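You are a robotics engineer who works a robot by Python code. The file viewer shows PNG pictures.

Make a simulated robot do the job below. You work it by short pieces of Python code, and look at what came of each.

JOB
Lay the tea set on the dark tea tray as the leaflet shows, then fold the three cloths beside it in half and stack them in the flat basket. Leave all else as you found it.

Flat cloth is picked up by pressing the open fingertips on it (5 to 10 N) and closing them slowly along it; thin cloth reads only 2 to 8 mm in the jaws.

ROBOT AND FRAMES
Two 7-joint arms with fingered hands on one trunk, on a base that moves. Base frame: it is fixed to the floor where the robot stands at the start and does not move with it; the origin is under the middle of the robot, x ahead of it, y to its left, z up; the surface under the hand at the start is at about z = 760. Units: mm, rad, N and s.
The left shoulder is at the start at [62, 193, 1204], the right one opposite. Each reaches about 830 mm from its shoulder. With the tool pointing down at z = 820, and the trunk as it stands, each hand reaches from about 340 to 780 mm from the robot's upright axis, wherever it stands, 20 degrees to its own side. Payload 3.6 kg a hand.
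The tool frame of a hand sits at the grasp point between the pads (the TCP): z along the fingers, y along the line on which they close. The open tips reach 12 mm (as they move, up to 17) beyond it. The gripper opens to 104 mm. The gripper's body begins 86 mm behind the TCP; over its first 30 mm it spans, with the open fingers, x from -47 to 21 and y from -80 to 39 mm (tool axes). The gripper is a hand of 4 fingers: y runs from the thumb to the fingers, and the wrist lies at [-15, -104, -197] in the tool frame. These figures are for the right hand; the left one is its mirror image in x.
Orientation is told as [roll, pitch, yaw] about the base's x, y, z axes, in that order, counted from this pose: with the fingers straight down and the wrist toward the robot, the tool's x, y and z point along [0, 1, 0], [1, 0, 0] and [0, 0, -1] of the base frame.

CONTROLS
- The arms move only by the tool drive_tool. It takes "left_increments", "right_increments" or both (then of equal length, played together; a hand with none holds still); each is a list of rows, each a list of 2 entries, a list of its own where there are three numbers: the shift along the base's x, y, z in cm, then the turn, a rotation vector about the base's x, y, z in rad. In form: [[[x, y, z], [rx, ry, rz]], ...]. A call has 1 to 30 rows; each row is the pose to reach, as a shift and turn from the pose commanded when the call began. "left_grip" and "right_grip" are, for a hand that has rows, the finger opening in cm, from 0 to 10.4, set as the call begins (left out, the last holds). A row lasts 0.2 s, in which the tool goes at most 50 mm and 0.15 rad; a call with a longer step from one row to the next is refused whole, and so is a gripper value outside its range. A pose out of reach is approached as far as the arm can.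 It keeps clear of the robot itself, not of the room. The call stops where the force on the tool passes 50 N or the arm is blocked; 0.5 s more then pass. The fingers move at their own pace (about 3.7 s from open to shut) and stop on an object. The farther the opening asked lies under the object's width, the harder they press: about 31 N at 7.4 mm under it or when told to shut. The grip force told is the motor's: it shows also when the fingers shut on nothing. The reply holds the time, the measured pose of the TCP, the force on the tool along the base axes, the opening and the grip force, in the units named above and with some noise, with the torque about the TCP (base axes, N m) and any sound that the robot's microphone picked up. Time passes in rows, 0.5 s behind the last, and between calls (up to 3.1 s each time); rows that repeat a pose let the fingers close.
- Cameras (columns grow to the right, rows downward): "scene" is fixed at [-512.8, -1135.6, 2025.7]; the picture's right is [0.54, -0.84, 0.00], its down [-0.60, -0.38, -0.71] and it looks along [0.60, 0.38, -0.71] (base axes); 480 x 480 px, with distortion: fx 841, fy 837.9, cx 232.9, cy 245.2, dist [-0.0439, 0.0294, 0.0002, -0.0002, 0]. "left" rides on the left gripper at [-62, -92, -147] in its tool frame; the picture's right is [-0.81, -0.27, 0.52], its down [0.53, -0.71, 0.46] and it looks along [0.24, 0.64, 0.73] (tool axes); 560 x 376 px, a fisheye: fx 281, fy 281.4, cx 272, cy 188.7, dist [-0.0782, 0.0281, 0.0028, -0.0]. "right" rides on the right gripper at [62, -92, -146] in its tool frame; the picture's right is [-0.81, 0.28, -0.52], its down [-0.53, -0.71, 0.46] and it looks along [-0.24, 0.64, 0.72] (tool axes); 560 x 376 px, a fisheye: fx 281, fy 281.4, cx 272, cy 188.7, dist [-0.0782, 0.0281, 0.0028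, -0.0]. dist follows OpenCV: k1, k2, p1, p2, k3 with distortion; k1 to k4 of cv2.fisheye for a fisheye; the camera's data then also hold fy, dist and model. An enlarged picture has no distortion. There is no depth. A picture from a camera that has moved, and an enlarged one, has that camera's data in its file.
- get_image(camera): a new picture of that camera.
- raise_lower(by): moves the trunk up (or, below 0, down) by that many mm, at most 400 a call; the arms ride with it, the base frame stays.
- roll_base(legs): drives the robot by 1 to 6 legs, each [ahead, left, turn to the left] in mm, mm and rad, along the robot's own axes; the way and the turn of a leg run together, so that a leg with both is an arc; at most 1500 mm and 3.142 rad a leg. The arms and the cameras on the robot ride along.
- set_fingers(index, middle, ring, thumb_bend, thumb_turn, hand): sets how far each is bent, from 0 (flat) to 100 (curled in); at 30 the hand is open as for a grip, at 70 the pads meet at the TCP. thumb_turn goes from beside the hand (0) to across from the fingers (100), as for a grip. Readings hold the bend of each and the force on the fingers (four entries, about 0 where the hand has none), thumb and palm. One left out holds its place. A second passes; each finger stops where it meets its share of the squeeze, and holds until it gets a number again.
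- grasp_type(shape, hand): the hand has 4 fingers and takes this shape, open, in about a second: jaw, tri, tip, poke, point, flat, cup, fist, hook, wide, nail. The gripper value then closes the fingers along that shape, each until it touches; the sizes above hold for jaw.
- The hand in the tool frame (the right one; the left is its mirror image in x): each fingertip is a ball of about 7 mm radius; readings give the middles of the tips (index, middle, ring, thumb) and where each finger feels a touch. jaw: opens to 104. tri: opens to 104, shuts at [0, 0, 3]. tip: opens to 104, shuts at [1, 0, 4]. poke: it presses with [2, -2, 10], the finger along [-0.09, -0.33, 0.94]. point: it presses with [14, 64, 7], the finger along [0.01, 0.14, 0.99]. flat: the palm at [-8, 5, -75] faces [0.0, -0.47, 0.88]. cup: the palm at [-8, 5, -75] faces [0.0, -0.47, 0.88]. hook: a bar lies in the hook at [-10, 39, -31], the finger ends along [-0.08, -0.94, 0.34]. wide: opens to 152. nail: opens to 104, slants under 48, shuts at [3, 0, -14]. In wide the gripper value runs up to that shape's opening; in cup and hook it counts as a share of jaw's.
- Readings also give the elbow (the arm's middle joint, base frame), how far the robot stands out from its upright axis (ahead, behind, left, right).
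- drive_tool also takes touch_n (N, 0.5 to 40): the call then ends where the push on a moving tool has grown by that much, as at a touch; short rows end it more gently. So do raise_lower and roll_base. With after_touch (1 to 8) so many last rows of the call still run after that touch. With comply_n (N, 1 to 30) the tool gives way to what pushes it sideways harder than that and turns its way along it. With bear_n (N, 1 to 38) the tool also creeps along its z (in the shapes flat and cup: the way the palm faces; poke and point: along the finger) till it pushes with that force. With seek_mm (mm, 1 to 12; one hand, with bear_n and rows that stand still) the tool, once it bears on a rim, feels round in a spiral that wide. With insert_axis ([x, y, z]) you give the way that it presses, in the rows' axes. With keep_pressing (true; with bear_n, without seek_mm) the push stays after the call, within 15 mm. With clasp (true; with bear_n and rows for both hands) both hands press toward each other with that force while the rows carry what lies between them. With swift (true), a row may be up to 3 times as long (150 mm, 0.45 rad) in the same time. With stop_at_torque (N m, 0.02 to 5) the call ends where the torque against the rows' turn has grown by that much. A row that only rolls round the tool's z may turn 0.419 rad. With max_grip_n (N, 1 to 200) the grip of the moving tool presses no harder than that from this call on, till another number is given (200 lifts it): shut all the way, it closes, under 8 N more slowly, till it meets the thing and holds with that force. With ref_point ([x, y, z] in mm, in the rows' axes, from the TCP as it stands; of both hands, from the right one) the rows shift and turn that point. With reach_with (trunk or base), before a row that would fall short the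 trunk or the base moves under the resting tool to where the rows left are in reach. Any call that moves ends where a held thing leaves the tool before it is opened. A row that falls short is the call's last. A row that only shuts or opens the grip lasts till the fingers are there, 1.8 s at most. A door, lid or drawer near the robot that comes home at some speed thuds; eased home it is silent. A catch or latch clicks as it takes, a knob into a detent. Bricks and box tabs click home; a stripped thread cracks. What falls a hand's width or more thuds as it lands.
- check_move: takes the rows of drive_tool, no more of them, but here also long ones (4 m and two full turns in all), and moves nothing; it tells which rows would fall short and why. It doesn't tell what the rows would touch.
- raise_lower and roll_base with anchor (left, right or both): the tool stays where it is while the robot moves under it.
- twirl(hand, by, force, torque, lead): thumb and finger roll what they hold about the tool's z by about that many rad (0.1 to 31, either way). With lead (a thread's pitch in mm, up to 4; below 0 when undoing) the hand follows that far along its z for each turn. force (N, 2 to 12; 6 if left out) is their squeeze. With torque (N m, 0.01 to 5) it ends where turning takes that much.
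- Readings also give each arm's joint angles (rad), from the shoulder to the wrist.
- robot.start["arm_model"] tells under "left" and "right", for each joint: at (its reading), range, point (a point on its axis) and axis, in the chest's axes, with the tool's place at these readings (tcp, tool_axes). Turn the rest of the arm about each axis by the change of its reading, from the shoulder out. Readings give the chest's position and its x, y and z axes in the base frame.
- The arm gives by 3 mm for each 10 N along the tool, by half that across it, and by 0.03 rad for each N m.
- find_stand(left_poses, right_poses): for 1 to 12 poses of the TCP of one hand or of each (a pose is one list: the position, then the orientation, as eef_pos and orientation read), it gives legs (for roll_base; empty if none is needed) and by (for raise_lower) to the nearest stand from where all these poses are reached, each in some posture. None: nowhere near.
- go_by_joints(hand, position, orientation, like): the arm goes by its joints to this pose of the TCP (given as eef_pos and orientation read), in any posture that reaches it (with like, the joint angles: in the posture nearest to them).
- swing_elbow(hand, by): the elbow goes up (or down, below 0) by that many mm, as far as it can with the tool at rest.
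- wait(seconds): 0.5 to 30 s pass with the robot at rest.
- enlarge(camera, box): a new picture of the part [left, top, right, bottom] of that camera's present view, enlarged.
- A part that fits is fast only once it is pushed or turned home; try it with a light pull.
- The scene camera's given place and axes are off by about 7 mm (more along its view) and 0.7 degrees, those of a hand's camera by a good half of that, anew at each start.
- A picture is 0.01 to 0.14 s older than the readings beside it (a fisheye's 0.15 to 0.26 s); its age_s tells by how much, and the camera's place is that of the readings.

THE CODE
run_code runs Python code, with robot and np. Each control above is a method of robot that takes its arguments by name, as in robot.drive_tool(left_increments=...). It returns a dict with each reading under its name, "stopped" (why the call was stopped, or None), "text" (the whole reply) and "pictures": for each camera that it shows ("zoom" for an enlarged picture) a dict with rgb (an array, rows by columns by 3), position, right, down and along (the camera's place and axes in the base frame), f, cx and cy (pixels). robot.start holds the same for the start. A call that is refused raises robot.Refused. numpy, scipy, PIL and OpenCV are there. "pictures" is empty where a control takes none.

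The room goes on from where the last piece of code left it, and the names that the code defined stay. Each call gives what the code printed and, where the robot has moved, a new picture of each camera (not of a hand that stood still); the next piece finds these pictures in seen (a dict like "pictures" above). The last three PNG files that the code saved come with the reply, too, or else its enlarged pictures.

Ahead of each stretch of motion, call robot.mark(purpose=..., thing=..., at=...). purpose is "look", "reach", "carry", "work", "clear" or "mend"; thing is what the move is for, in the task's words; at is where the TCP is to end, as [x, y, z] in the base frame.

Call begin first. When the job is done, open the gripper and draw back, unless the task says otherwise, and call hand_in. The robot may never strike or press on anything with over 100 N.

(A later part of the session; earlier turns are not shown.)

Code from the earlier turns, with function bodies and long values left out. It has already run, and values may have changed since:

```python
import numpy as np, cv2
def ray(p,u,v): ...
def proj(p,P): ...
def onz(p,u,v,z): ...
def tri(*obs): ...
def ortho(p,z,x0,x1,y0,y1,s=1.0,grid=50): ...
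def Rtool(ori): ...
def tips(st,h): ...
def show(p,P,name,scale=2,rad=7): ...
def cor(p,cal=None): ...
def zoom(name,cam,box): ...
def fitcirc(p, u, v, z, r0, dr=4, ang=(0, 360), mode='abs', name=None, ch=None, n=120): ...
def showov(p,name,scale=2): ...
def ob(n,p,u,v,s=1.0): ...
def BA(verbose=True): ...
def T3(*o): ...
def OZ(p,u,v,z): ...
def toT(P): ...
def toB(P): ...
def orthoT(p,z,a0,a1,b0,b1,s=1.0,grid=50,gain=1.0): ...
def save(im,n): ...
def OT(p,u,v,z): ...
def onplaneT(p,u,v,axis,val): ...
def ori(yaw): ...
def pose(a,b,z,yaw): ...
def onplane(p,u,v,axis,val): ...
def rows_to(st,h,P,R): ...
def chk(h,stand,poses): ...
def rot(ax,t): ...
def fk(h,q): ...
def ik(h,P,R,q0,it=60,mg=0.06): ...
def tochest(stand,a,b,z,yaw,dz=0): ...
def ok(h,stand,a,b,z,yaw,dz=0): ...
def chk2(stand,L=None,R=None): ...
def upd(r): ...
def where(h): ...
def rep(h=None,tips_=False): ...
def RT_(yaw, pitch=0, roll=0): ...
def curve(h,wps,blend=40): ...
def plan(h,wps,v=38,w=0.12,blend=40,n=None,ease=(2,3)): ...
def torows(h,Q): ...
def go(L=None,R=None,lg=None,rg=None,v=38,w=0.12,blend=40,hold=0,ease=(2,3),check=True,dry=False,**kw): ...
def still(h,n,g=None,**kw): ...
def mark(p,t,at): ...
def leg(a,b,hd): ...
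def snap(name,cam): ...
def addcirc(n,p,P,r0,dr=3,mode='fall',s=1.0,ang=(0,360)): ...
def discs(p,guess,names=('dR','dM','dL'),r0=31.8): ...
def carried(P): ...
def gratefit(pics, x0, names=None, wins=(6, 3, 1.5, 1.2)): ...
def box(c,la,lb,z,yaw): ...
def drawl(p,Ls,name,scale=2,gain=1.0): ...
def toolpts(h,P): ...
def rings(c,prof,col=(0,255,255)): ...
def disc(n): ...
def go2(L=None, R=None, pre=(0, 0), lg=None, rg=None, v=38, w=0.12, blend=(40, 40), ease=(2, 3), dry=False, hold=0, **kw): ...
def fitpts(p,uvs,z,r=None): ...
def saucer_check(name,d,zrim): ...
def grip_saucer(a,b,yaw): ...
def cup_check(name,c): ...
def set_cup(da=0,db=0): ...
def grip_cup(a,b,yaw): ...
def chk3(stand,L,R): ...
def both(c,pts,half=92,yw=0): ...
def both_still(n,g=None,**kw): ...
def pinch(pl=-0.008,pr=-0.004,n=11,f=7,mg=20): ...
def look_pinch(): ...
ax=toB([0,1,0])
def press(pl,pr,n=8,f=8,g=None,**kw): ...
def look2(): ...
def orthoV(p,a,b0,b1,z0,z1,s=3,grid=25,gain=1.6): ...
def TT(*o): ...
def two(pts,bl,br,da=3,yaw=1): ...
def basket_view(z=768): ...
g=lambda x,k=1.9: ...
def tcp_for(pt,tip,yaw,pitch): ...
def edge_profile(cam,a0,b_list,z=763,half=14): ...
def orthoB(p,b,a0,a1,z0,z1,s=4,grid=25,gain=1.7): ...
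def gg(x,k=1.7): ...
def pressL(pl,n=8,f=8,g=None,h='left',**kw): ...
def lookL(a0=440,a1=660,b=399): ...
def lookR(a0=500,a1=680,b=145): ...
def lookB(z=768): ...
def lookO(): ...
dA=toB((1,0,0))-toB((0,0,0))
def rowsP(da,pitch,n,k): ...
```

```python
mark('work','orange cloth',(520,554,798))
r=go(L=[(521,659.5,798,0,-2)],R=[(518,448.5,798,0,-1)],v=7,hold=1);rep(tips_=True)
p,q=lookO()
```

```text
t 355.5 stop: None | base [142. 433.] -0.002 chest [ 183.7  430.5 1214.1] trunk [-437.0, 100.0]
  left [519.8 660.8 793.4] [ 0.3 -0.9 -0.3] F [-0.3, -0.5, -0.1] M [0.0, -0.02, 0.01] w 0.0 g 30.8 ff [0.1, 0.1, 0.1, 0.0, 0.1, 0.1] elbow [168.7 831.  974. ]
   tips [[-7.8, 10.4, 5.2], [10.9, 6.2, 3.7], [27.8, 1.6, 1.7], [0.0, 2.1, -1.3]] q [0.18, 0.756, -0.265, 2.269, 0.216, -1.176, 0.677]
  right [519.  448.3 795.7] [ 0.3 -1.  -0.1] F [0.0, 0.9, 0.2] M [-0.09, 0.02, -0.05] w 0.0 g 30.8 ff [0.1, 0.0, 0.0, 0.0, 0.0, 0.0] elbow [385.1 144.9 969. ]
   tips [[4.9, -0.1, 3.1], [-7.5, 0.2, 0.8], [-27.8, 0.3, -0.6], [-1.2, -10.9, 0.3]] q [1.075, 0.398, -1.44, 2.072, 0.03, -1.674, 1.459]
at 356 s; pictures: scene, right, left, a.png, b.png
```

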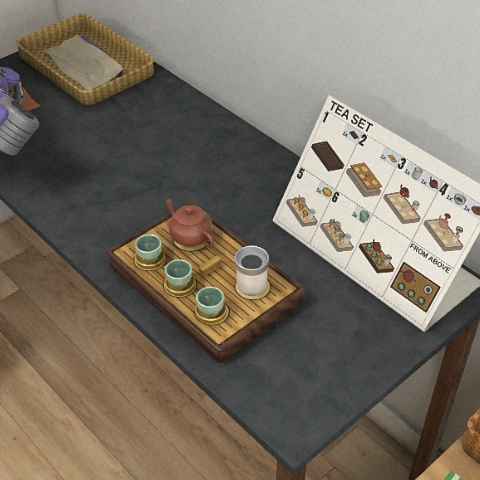

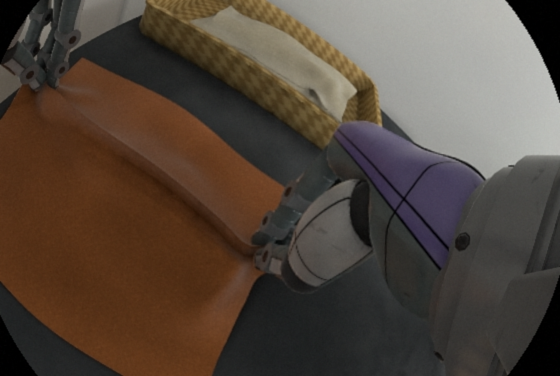

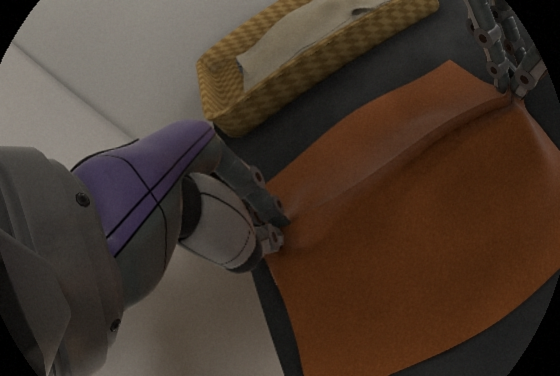

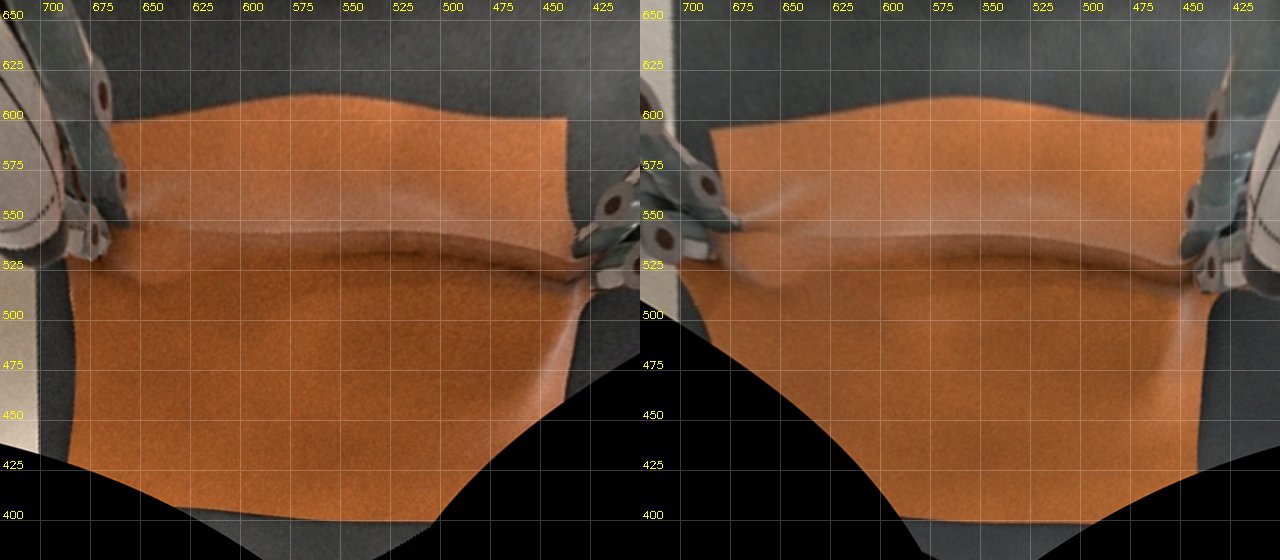

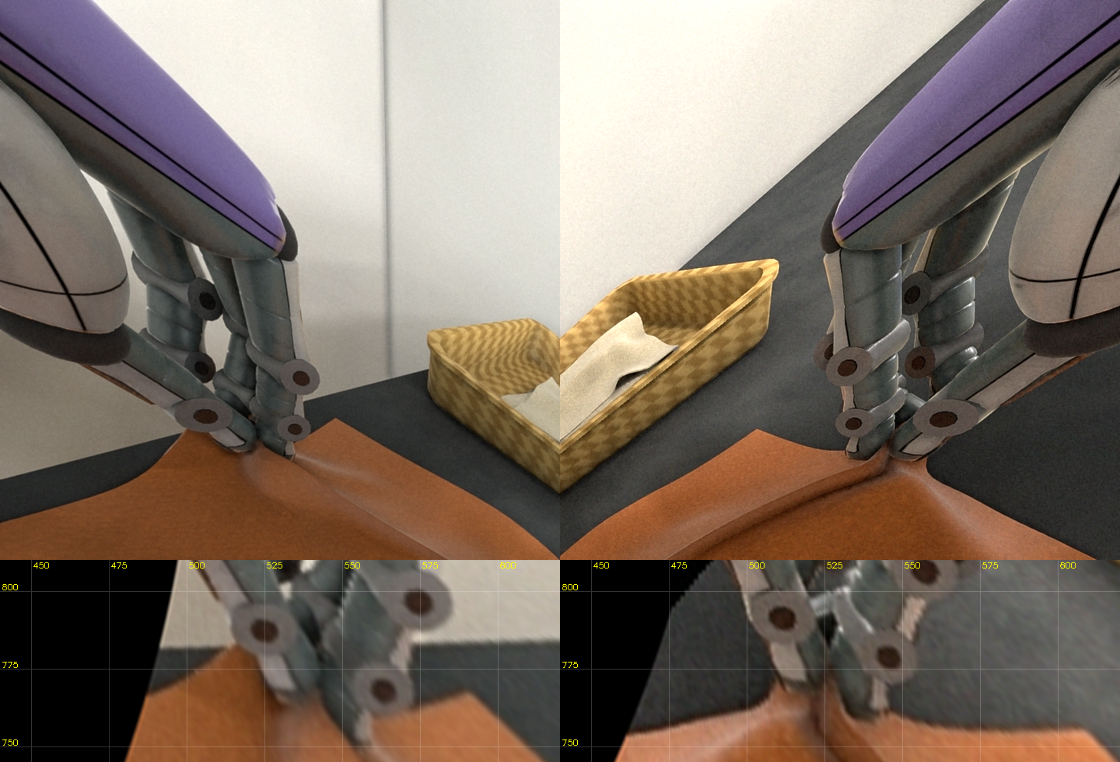

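```python
mark('carry','orange cloth',(660,518,962))
Lw=[(528,660,850,0,-1),(575,650,930,0,-1),(660,624,962,0,-1)];Rw=[(528,448,850,0,-1),(577,438,930,0,-1),(664,412,962,0,-1)]
go2(L=Lw,R=Rw,v=16,blend=(30,30),ease=(3,4),dry=True)
r=go2(L=Lw,R=Rw,v=16,blend=(30,30),ease=(3,4),hold=2);rep()
p=snap('lfull','left');q=snap('rfull','right');s=zoom('sc','scene',[0,0,150,130])
b=zoom('t2','right',[0,70,160,230]);c=zoom('t3','left',[420,70,560,230]);d=zoom('t4','left',[250,200,390,340]);e=zoom('t5','right',[160,200,300,340])
save(np.vstack([np.hstack([gg(b,1.7),gg(c,2.1)]),np.hstack([gg(d,2.1),gg(e,1.7)])]),'a.png');save(gg(s,1.3),'b.png')
```

```text
19 rows ['every row is in reach']
t 360.6 stop: None | base [142. 433.] -0.002 chest [ 183.8  430.5 1214. ] trunk [-437.0, 100.0]
  left [659.7 624.  961.5] [-0.1 -1.2  0.1] F [-0.4, -0.3, -0.3] M [0.01, -0.06, 0.02] w 0.0 g 31.1 ff [0.1, 0.0, 0.0, 0.0, 0.0, 0.0] elbow [363.2 786.2 993. ]
  right [663.8 412.1 962.3] [-0.2 -1.   0.1] F [0.1, 0.8, 0.3] M [-0.1, 0.04, -0.05] w 0.0 g 30.7 ff [0.1, 0.0, 0.0, 0.1, 0.0, 0.0] elbow [ 461.   144.6 1055. ]
at 361 s; pictures: scene, right, left, a.png, b.png
```

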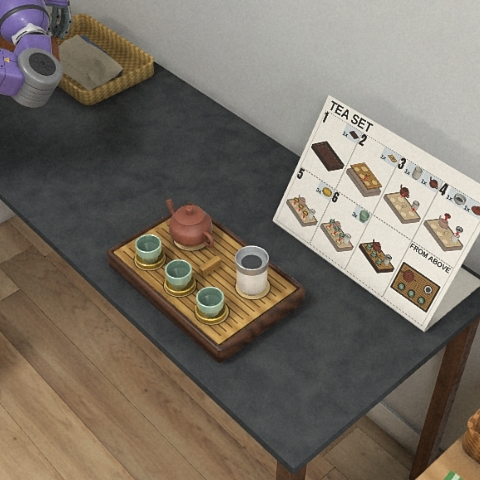

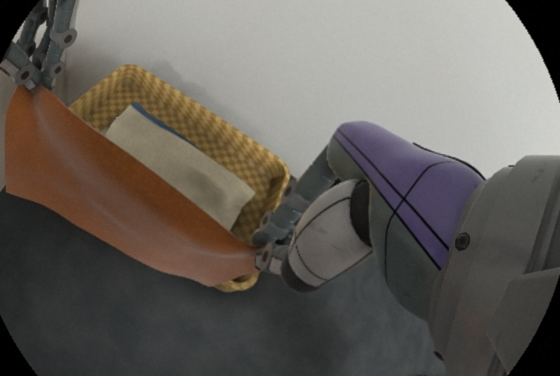

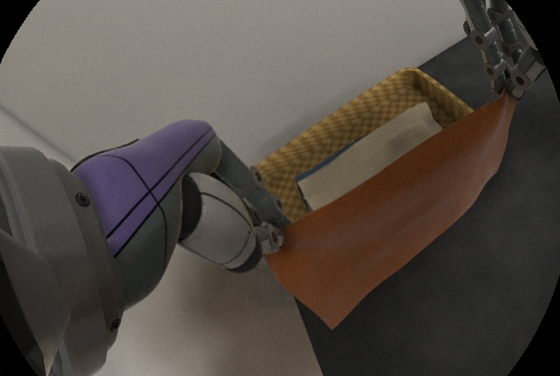

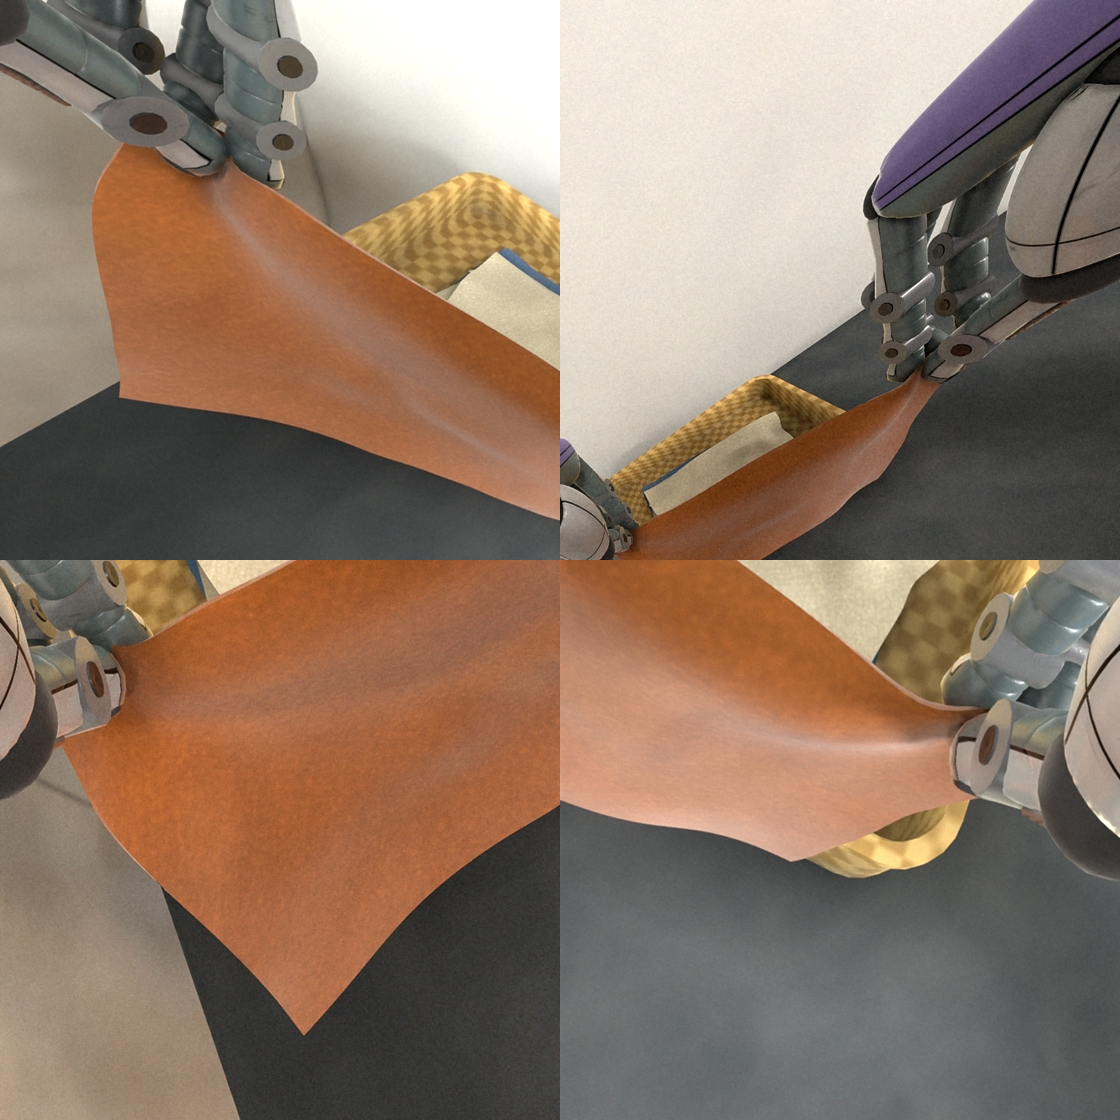

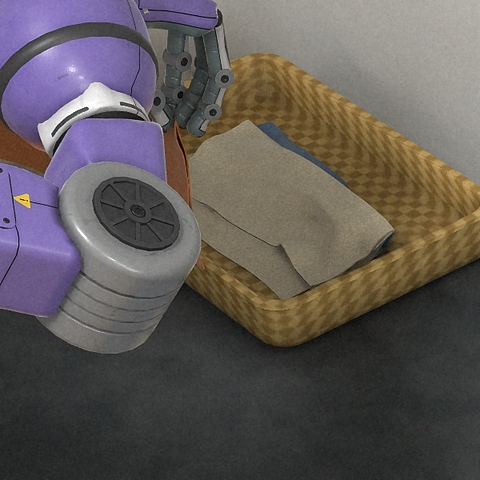

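```python
print('NL',TT((b,121,398),(d,304,1036-560)))
print('NR',TT((c,877-560,480),(e,793-560,861-560)))
s2=zoom('sc2','scene',[40,30,90,100]);save(gg(s2,1.5),'b.png')
print('stack fold L',TT((p,298,181),(q,131,105)),'fold R',TT((p,426,102),(q,254,191),(s,394,231)))
print(s2['rgb'].shape)
```

```text
NL (array([608.7, 648.3, 836.6]), [0.4, 0.4])
NR (array([661.4, 401.8, 821.2]), [0.4, 0.4])
stack fold L (array([844.3, 628. , 789.4]), [0.6, 0.6]) fold R (array([830.9, 389.7, 797.1]), [2.4, 2.7, 0.7])
(480, 480, 3)
at 361 s; pictures: b.png
```

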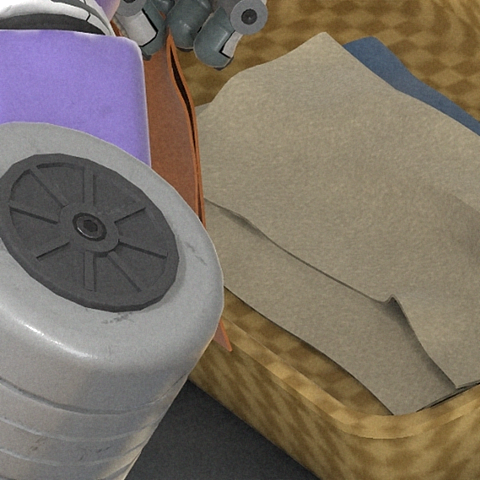

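```python
mark('carry','orange cloth',(845,512,955))
Lw=[(860,619.5,958,2,-12)];Rw=[(830,406,958,2,-12)]
go2(L=Lw,R=Rw,v=18,ease=(3,5),dry=True)
r=go2(L=Lw,R=Rw,v=18,ease=(3,5),hold=2);rep()
p=snap('lfull','left');q=snap('rfull','right');s=zoom('sc','scene',[40,0,160,110])
b=zoom('t2','right',[0,70,160,230]);c=zoom('t3','left',[420,70,560,230]);d=zoom('t4','left',[250,200,390,340]);e=zoom('t5','right',[160,200,300,340])
save(np.vstack([np.hstack([gg(b,1.9),gg(c,2.3)]),np.hstack([gg(d,2.3),gg(e,1.9)])]),'a.png');save(gg(s,1.4),'b.png')
```

```text
15 rows ['every row is in reach']
t 364.5 stop: None | base [142. 433.] -0.002 chest [ 183.7  430.4 1214.2] trunk [-437.0, 100.0]
  left [860.  619.  958.1] [  0.2 -12.1   1.9] F [-1.4, -2.5, -0.2] M [0.01, 0.0, 0.01] w 0.0 g 31.2 ff [0.1, 0.0, 0.0, 0.0, 0.0, 0.0] elbow [ 453.3  709.8 1041. ]
  right [829.8 406.5 957.8] [ -0.1 -12.1   1.8] F [1.2, 2.4, 0.5] M [-0.01, 0.05, -0.04] w 0.0 g 30.8 ff [0.0, 0.1, 0.1, 0.1, 0.0, 0.0] elbow [ 486.6  183.  1084. ]
at 365 s; pictures: scene, right, left, a.png, b.png
```

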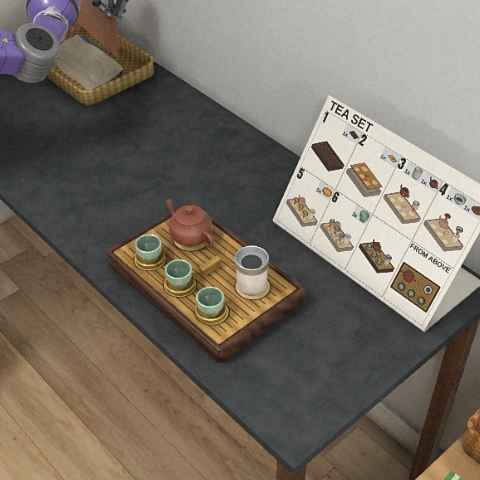

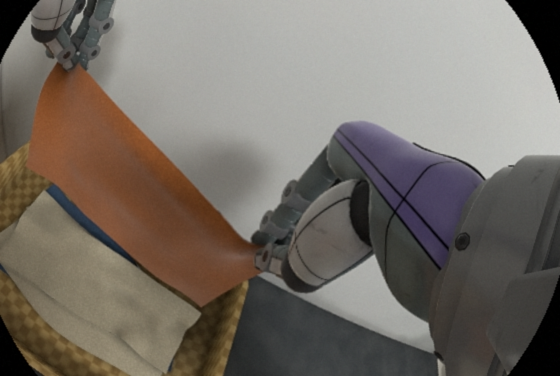

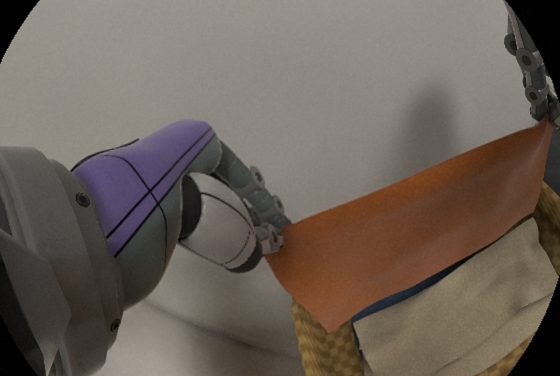

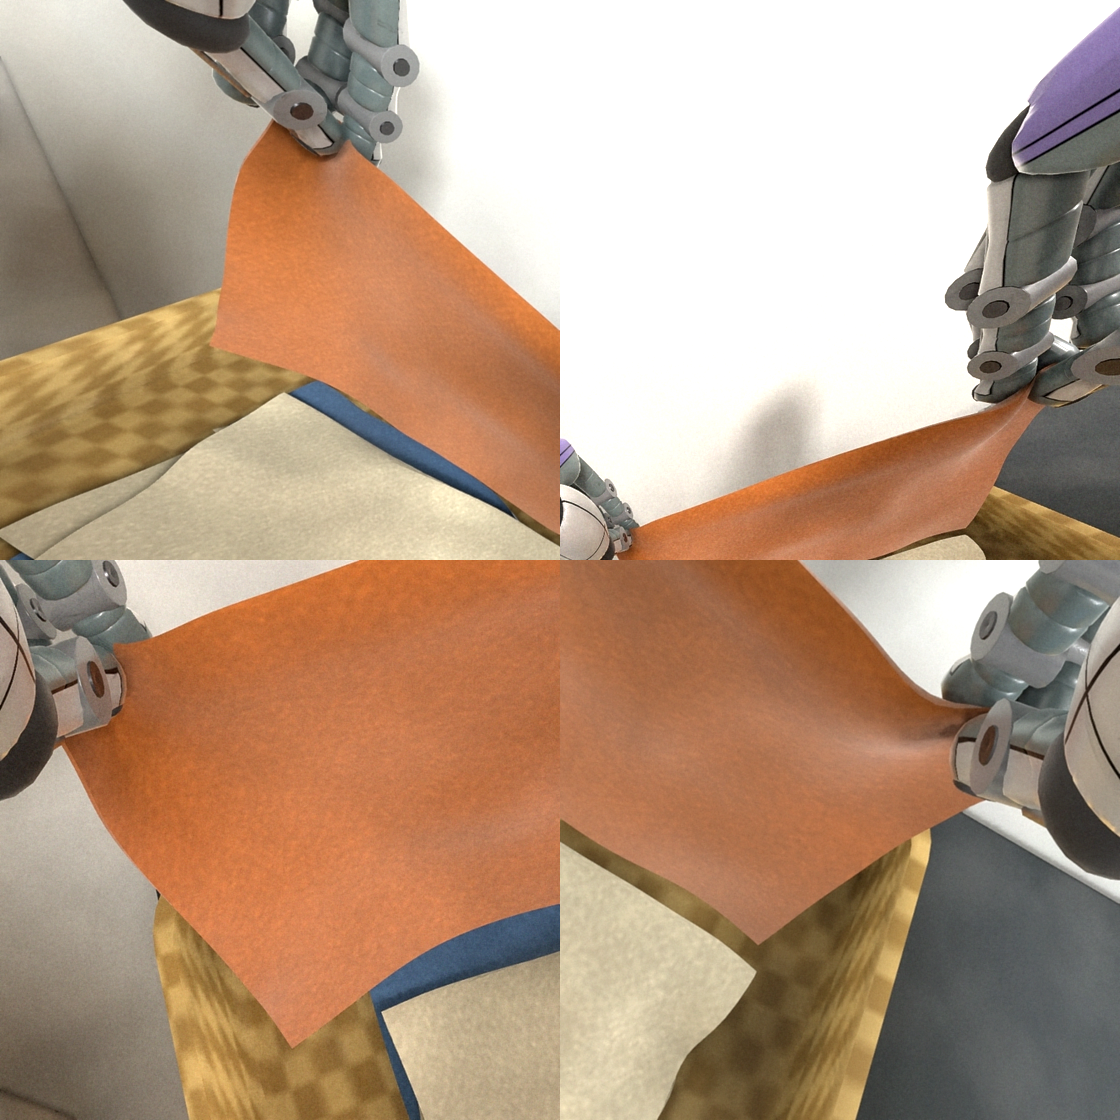

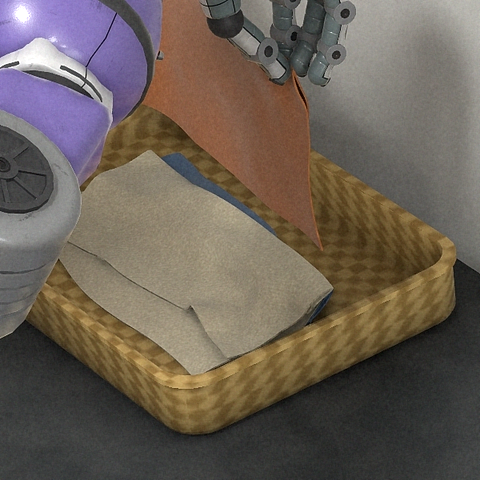

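```python
print('NL',TT((b,214,346),(d,292,1048-560)))
print('NR',TT((c,965-560,529),(e,758-560,945-560),(s,323,250)))
print('cream fold R',TT((e,756-560,972-560),(s,334,290)),'fold L',TT((b,284,392),(d,382,1011-560),(s,151,150)))
for z in (812,820): print('mid edge',z,OT(s,240,190,z),OT(s,190,138,z),OT(q,140,262,z),OT(p,440,275,z))
s2=zoom('sc2','scene',[95,5,135,70]);save(gg(s2,1.7),'b.png')
```

```text
NL (array([831.7, 648. , 824.9]), [0.3, 0.3])
NR (array([828.3, 397.4, 821.3]), [1.9, 1.4, 3.4])
cream fold R (array([830.9, 388.4, 796.3]), [0.1, 0.1]) fold L (array([845.9, 630.3, 786.3]), [0.6, 0.3, 0.2])
mid edge 812 [841.4 508.7 812. ] [853.7 586.9 812. ] [839.3 475.7 812. ] [837.8 521.2 812. ]
mid edge 820 [834.7 497.2 820. ] [846.9 575.  820. ] [835.4 475.4 820. ] [834.9 522.1 820. ]
at 365 s; pictures: b.png
```

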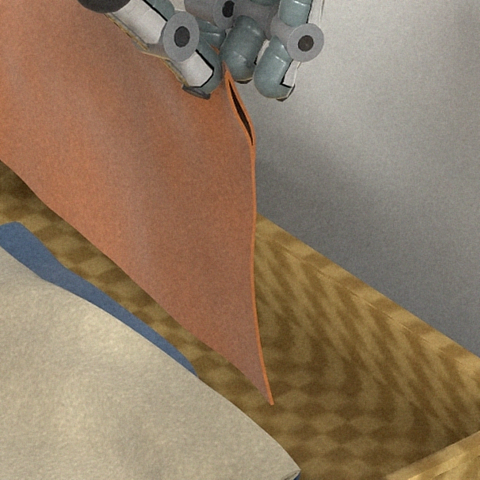

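```python
mark('work','orange cloth',(800,512,908))
Lw=[(856,617.5,928,2,-12),(806,617.5,903,1,-12)];Rw=[(828,407,936,2,-12),(795,407,910,1,-12)]
r=go2(L=Lw,R=Rw,v=10,blend=(10,10),ease=(2,2),hold=1);rep()
def lookC(z=790):
    p=snap('lfull','left');q=snap('rfull','right');s=zoom('sc','scene',[50,5,150,105])
    save(np.hstack([orthoT(p,z,660,900,350,690,2,25,2.),orthoT(q,z,660,900,350,690,2,25,1.7)]),'a.png');save(cv2.resize(gg(s,1.6),(720,720),interpolation=cv2.INTER_CUBIC),'b.png');return p,q,s
p,q,s=lookC()
```

```text
t 367.4 stop: None | base [142. 433.] -0.002 chest [ 183.7  430.5 1214.2] trunk [-437.0, 100.0]
  left [806.3 617.9 902.5] [ -0.2 -11.9   1.1] F [-0.2, -0.4, -0.1] M [0.02, 0.01, 0.01] w 0.0 g 31.4 ff [0.0, 0.0, 0.0, 0.0, 0.1, 0.1] elbow [404.5 735.5 996. ]
  right [794.9 406.1 909.6] [ -0.2 -12.1   1.3] F [-0.2, 0.6, 0.4] M [-0.05, 0.01, -0.04] w 0.0 g 31.2 ff [0.1, 0.1, 0.0, 0.0, 0.0, 0.0] elbow [ 465.7  168.8 1051. ]
at 368 s; pictures: scene, right, left, a.png, b.png
```

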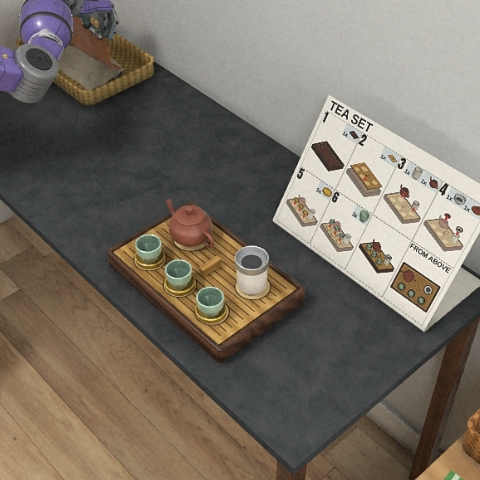

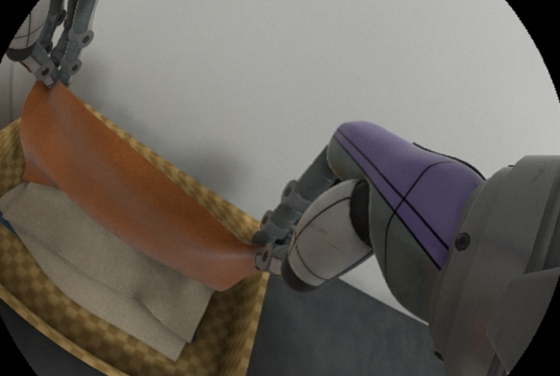

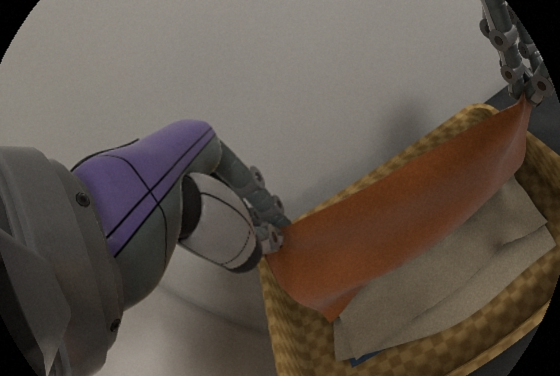

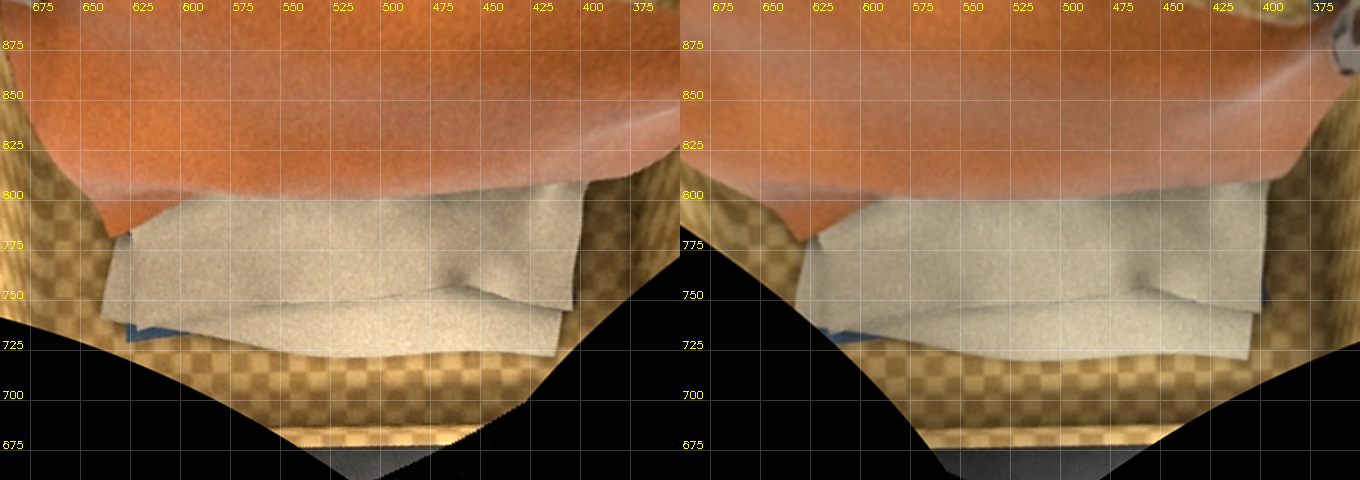

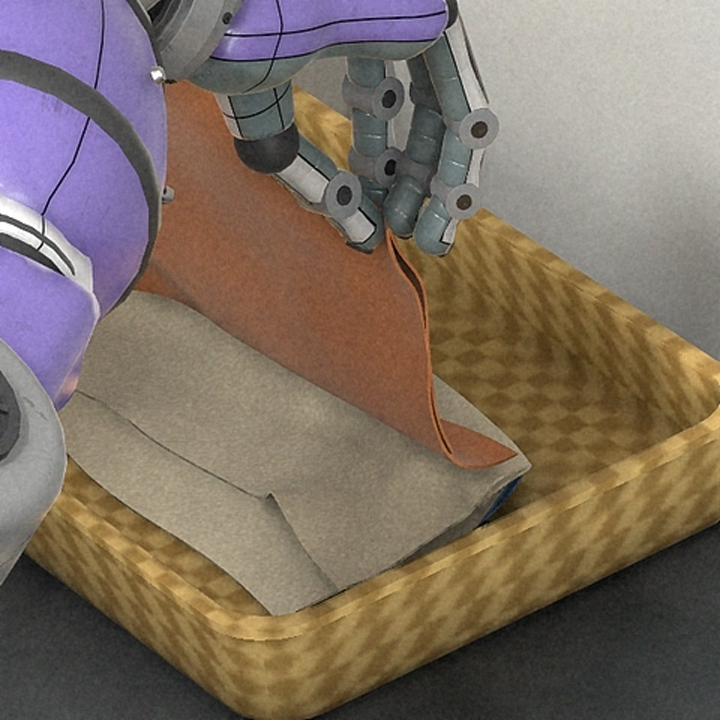

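```python
mark('mend','orange cloth',(862,613,936))
Lw=[(830,615,930,2,-20),(862,613,936,4,-27)];Rw=[(812,407,925,2,-14)]
go2(L=Lw,R=Rw,v=12,blend=(15,10),dry=True)
r=go2(L=Lw,R=Rw,v=12,w=0.08,blend=(15,10),ease=(2,2),hold=2);rep()
p,q,s=lookC()
b=zoom('t2','right',[0,40,160,200]);d=zoom('t4','left',[250,230,390,370]);save(np.hstack([gg(b,1.9),gg(d,2.3)]),'c.png')
```

```text
8 rows ['every row is in reach']
t 369.8 stop: None | base [142. 433.] -0.002 chest [ 183.7  430.6 1214.2] trunk [-437.0, 100.0]
  left [861.4 613.1 936. ] [  0.2 -26.8   4. ] F [-0.9, -1.6, -0.9] M [-0.01, -0.05, 0.01] w 0.0 g 31.1 ff [0.0, 0.0, 0.0, 0.0, 0.0, 0.1] elbow [414.9 713.5 996. ]
  right [812.  407.6 925.3] [  0.1 -13.6   1.8] F [0.8, 2.0, 0.4] M [-0.07, 0.01, -0.09] w 0.0 g 31.5 ff [0.1, 0.0, 0.0, 0.1, 0.1, 0.0] elbow [ 472.5  173.9 1059. ]
at 370 s; pictures: scene, right, left, a.png, b.png, c.png
```

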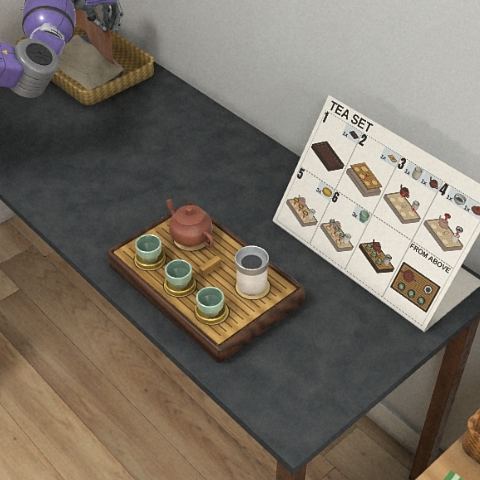

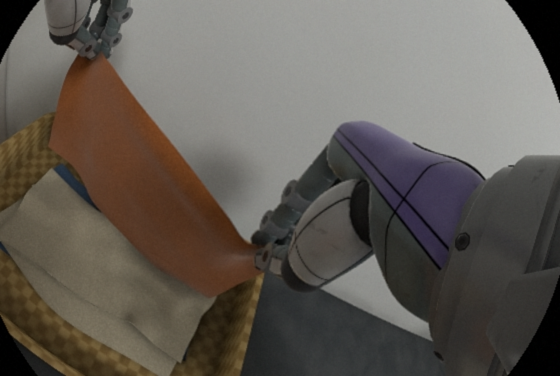

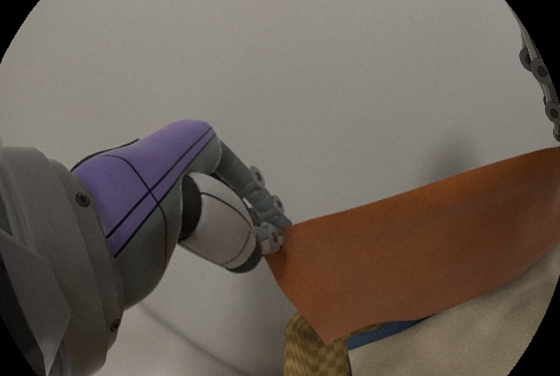

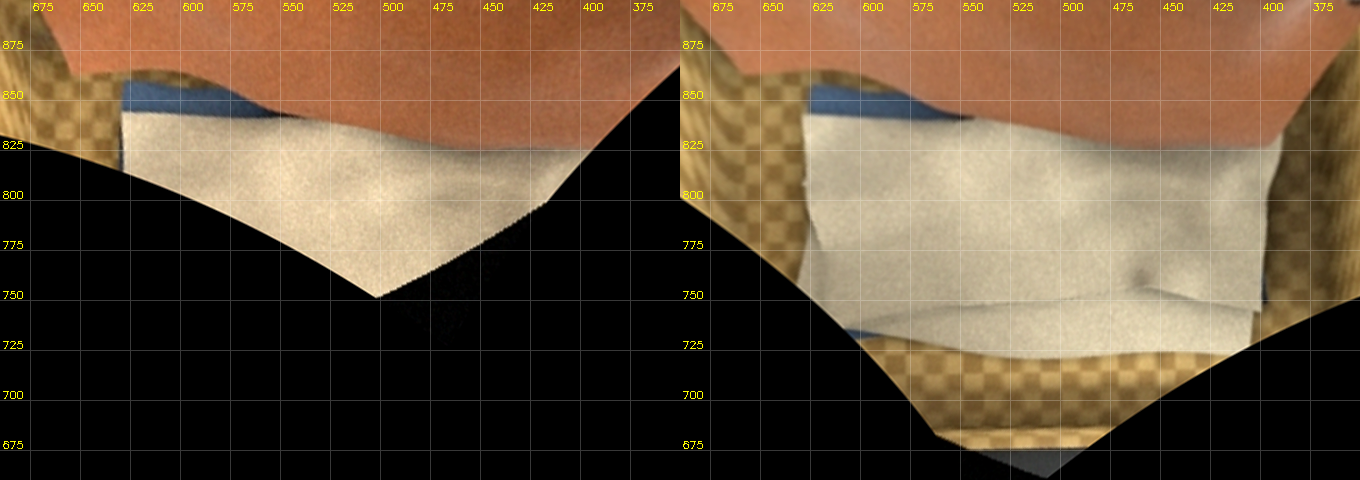

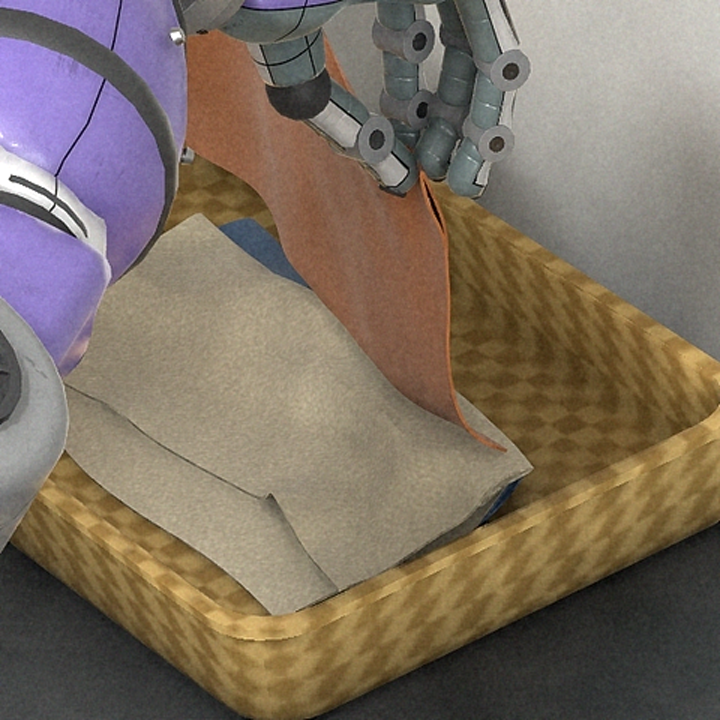

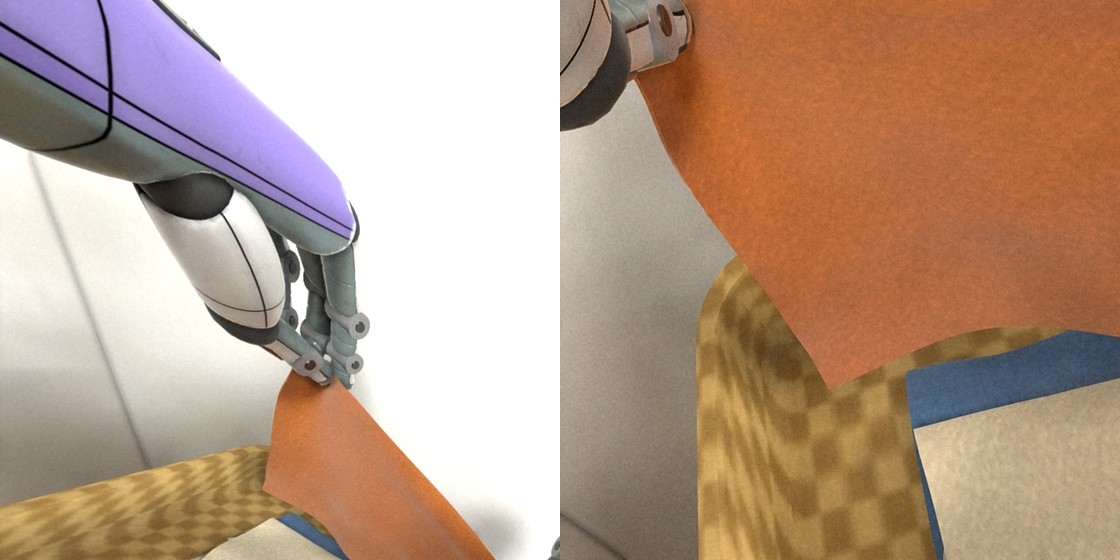

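```python
mark('work','orange cloth',(802,511,905))
Lw=[(858,612,918,4,-27),(808,616,901,1,-27)];Rw=[(811,407,922,2,-14),(795,407,910,1,-14)]
r=go2(L=Lw,R=Rw,v=9,blend=(8,3),ease=(2,2),hold=1);rep()
p,q,s=lookC()
b=zoom('t2','right',[0,60,160,220]);d=zoom('t4','left',[250,230,390,370]);save(np.hstack([gg(b,1.9),gg(d,2.3)]),'c.png')
```

```text
t 372.5 stop: None | base [142. 433.] -0.002 chest [ 183.8  430.5 1214. ] trunk [-437.0, 100.0]
  left [808.5 616.5 901.7] [ -0.1 -27.1   1.3] F [-0.1, -0.5, -0.8] M [0.01, -0.07, 0.05] w 0.0 g 30.8 ff [0.0, 0.1, 0.0, 0.1, 0.0, 0.0] elbow [366.9 743.6 968. ]
  right [795.2 406.4 910.4] [  0.1 -14.3   1.3] F [0.0, 1.1, 0.6] M [-0.12, 0.08, -0.1] w 0.0 g 30.9 ff [0.0, 0.0, 0.0, 0.0, 0.0, 0.1] elbow [ 462.4  165.8 1045. ]
at 373 s; pictures: scene, right, left, a.png, b.png, c.png
```

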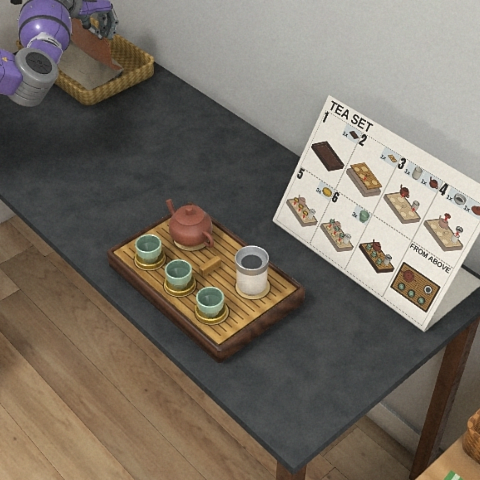

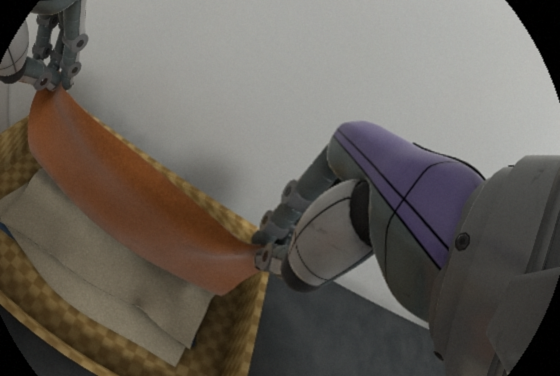

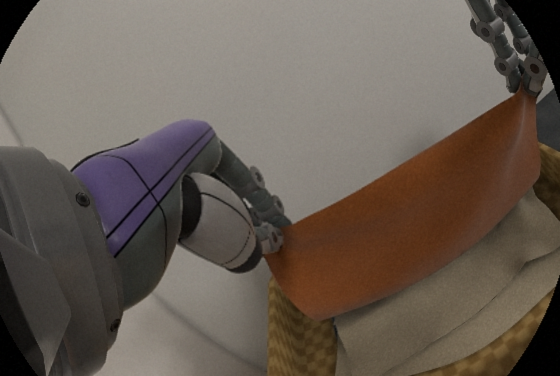

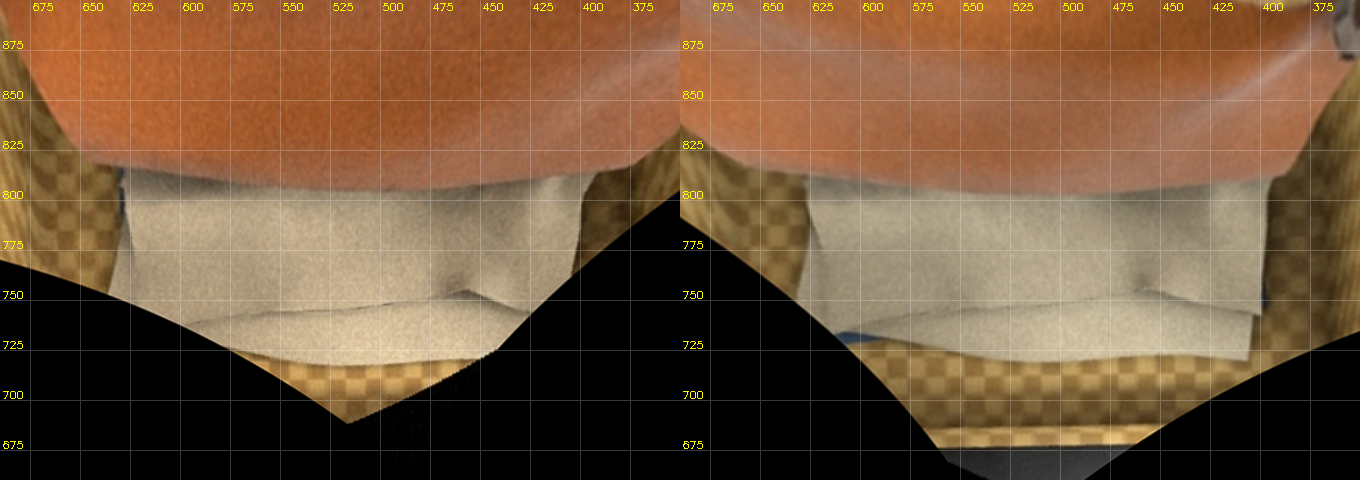

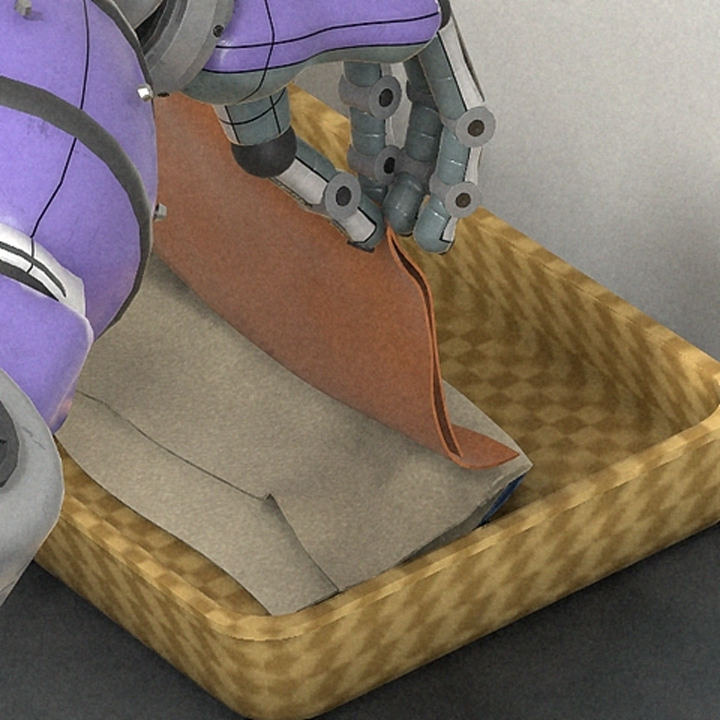

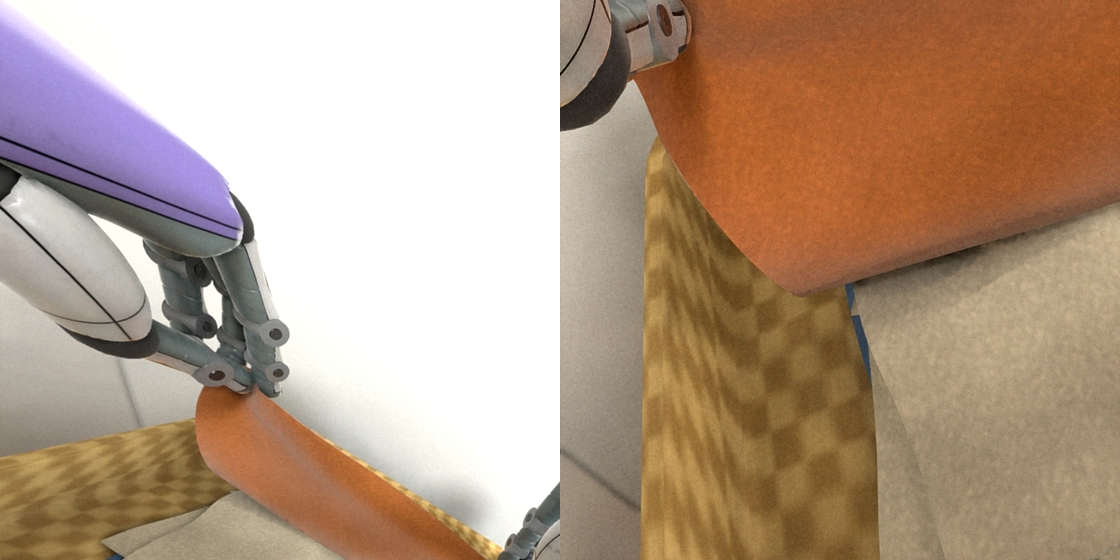

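```python
mark('work','orange cloth',(770,511,845))
Lw=[(830,617,904,1,-22),(826,617,888,1,-19),(778,617,840,1,-10)];Rw=[(824,407,914,1,-14),(818,407,898,1,-13),(768,407,846,1,-8)]
r=go2(L=Lw,R=Rw,v=10,blend=([4,8],[4,8]),ease=(2,2),hold=1);rep()
p,q,s=lookC()
```

```text
t 376.0 stop: None | base [142. 433.] -0.002 chest [ 183.7  430.5 1214.3] trunk [-437.0, 100.0]
  left [777.7 616.9 839.7] [ 0.1 -9.9  0.6] F [-0.1, 0.1, -0.3] M [-0.03, -0.04, -0.01] w 0.0 g 31.2 ff [0.1, 0.0, 0.0, 0.0, 0.1, 0.0] elbow [376.9 741.2 975. ]
  right [767.5 406.9 845.1] [-0.2 -8.1  1. ] F [0.4, 0.8, 0.4] M [-0.09, 0.07, -0.06] w 0.0 g 31.0 ff [0.0, 0.0, 0.0, 0.1, 0.0, 0.0] elbow [ 448.6  170.2 1024. ]
at 376 s; pictures: scene, right, left, a.png, b.png
```

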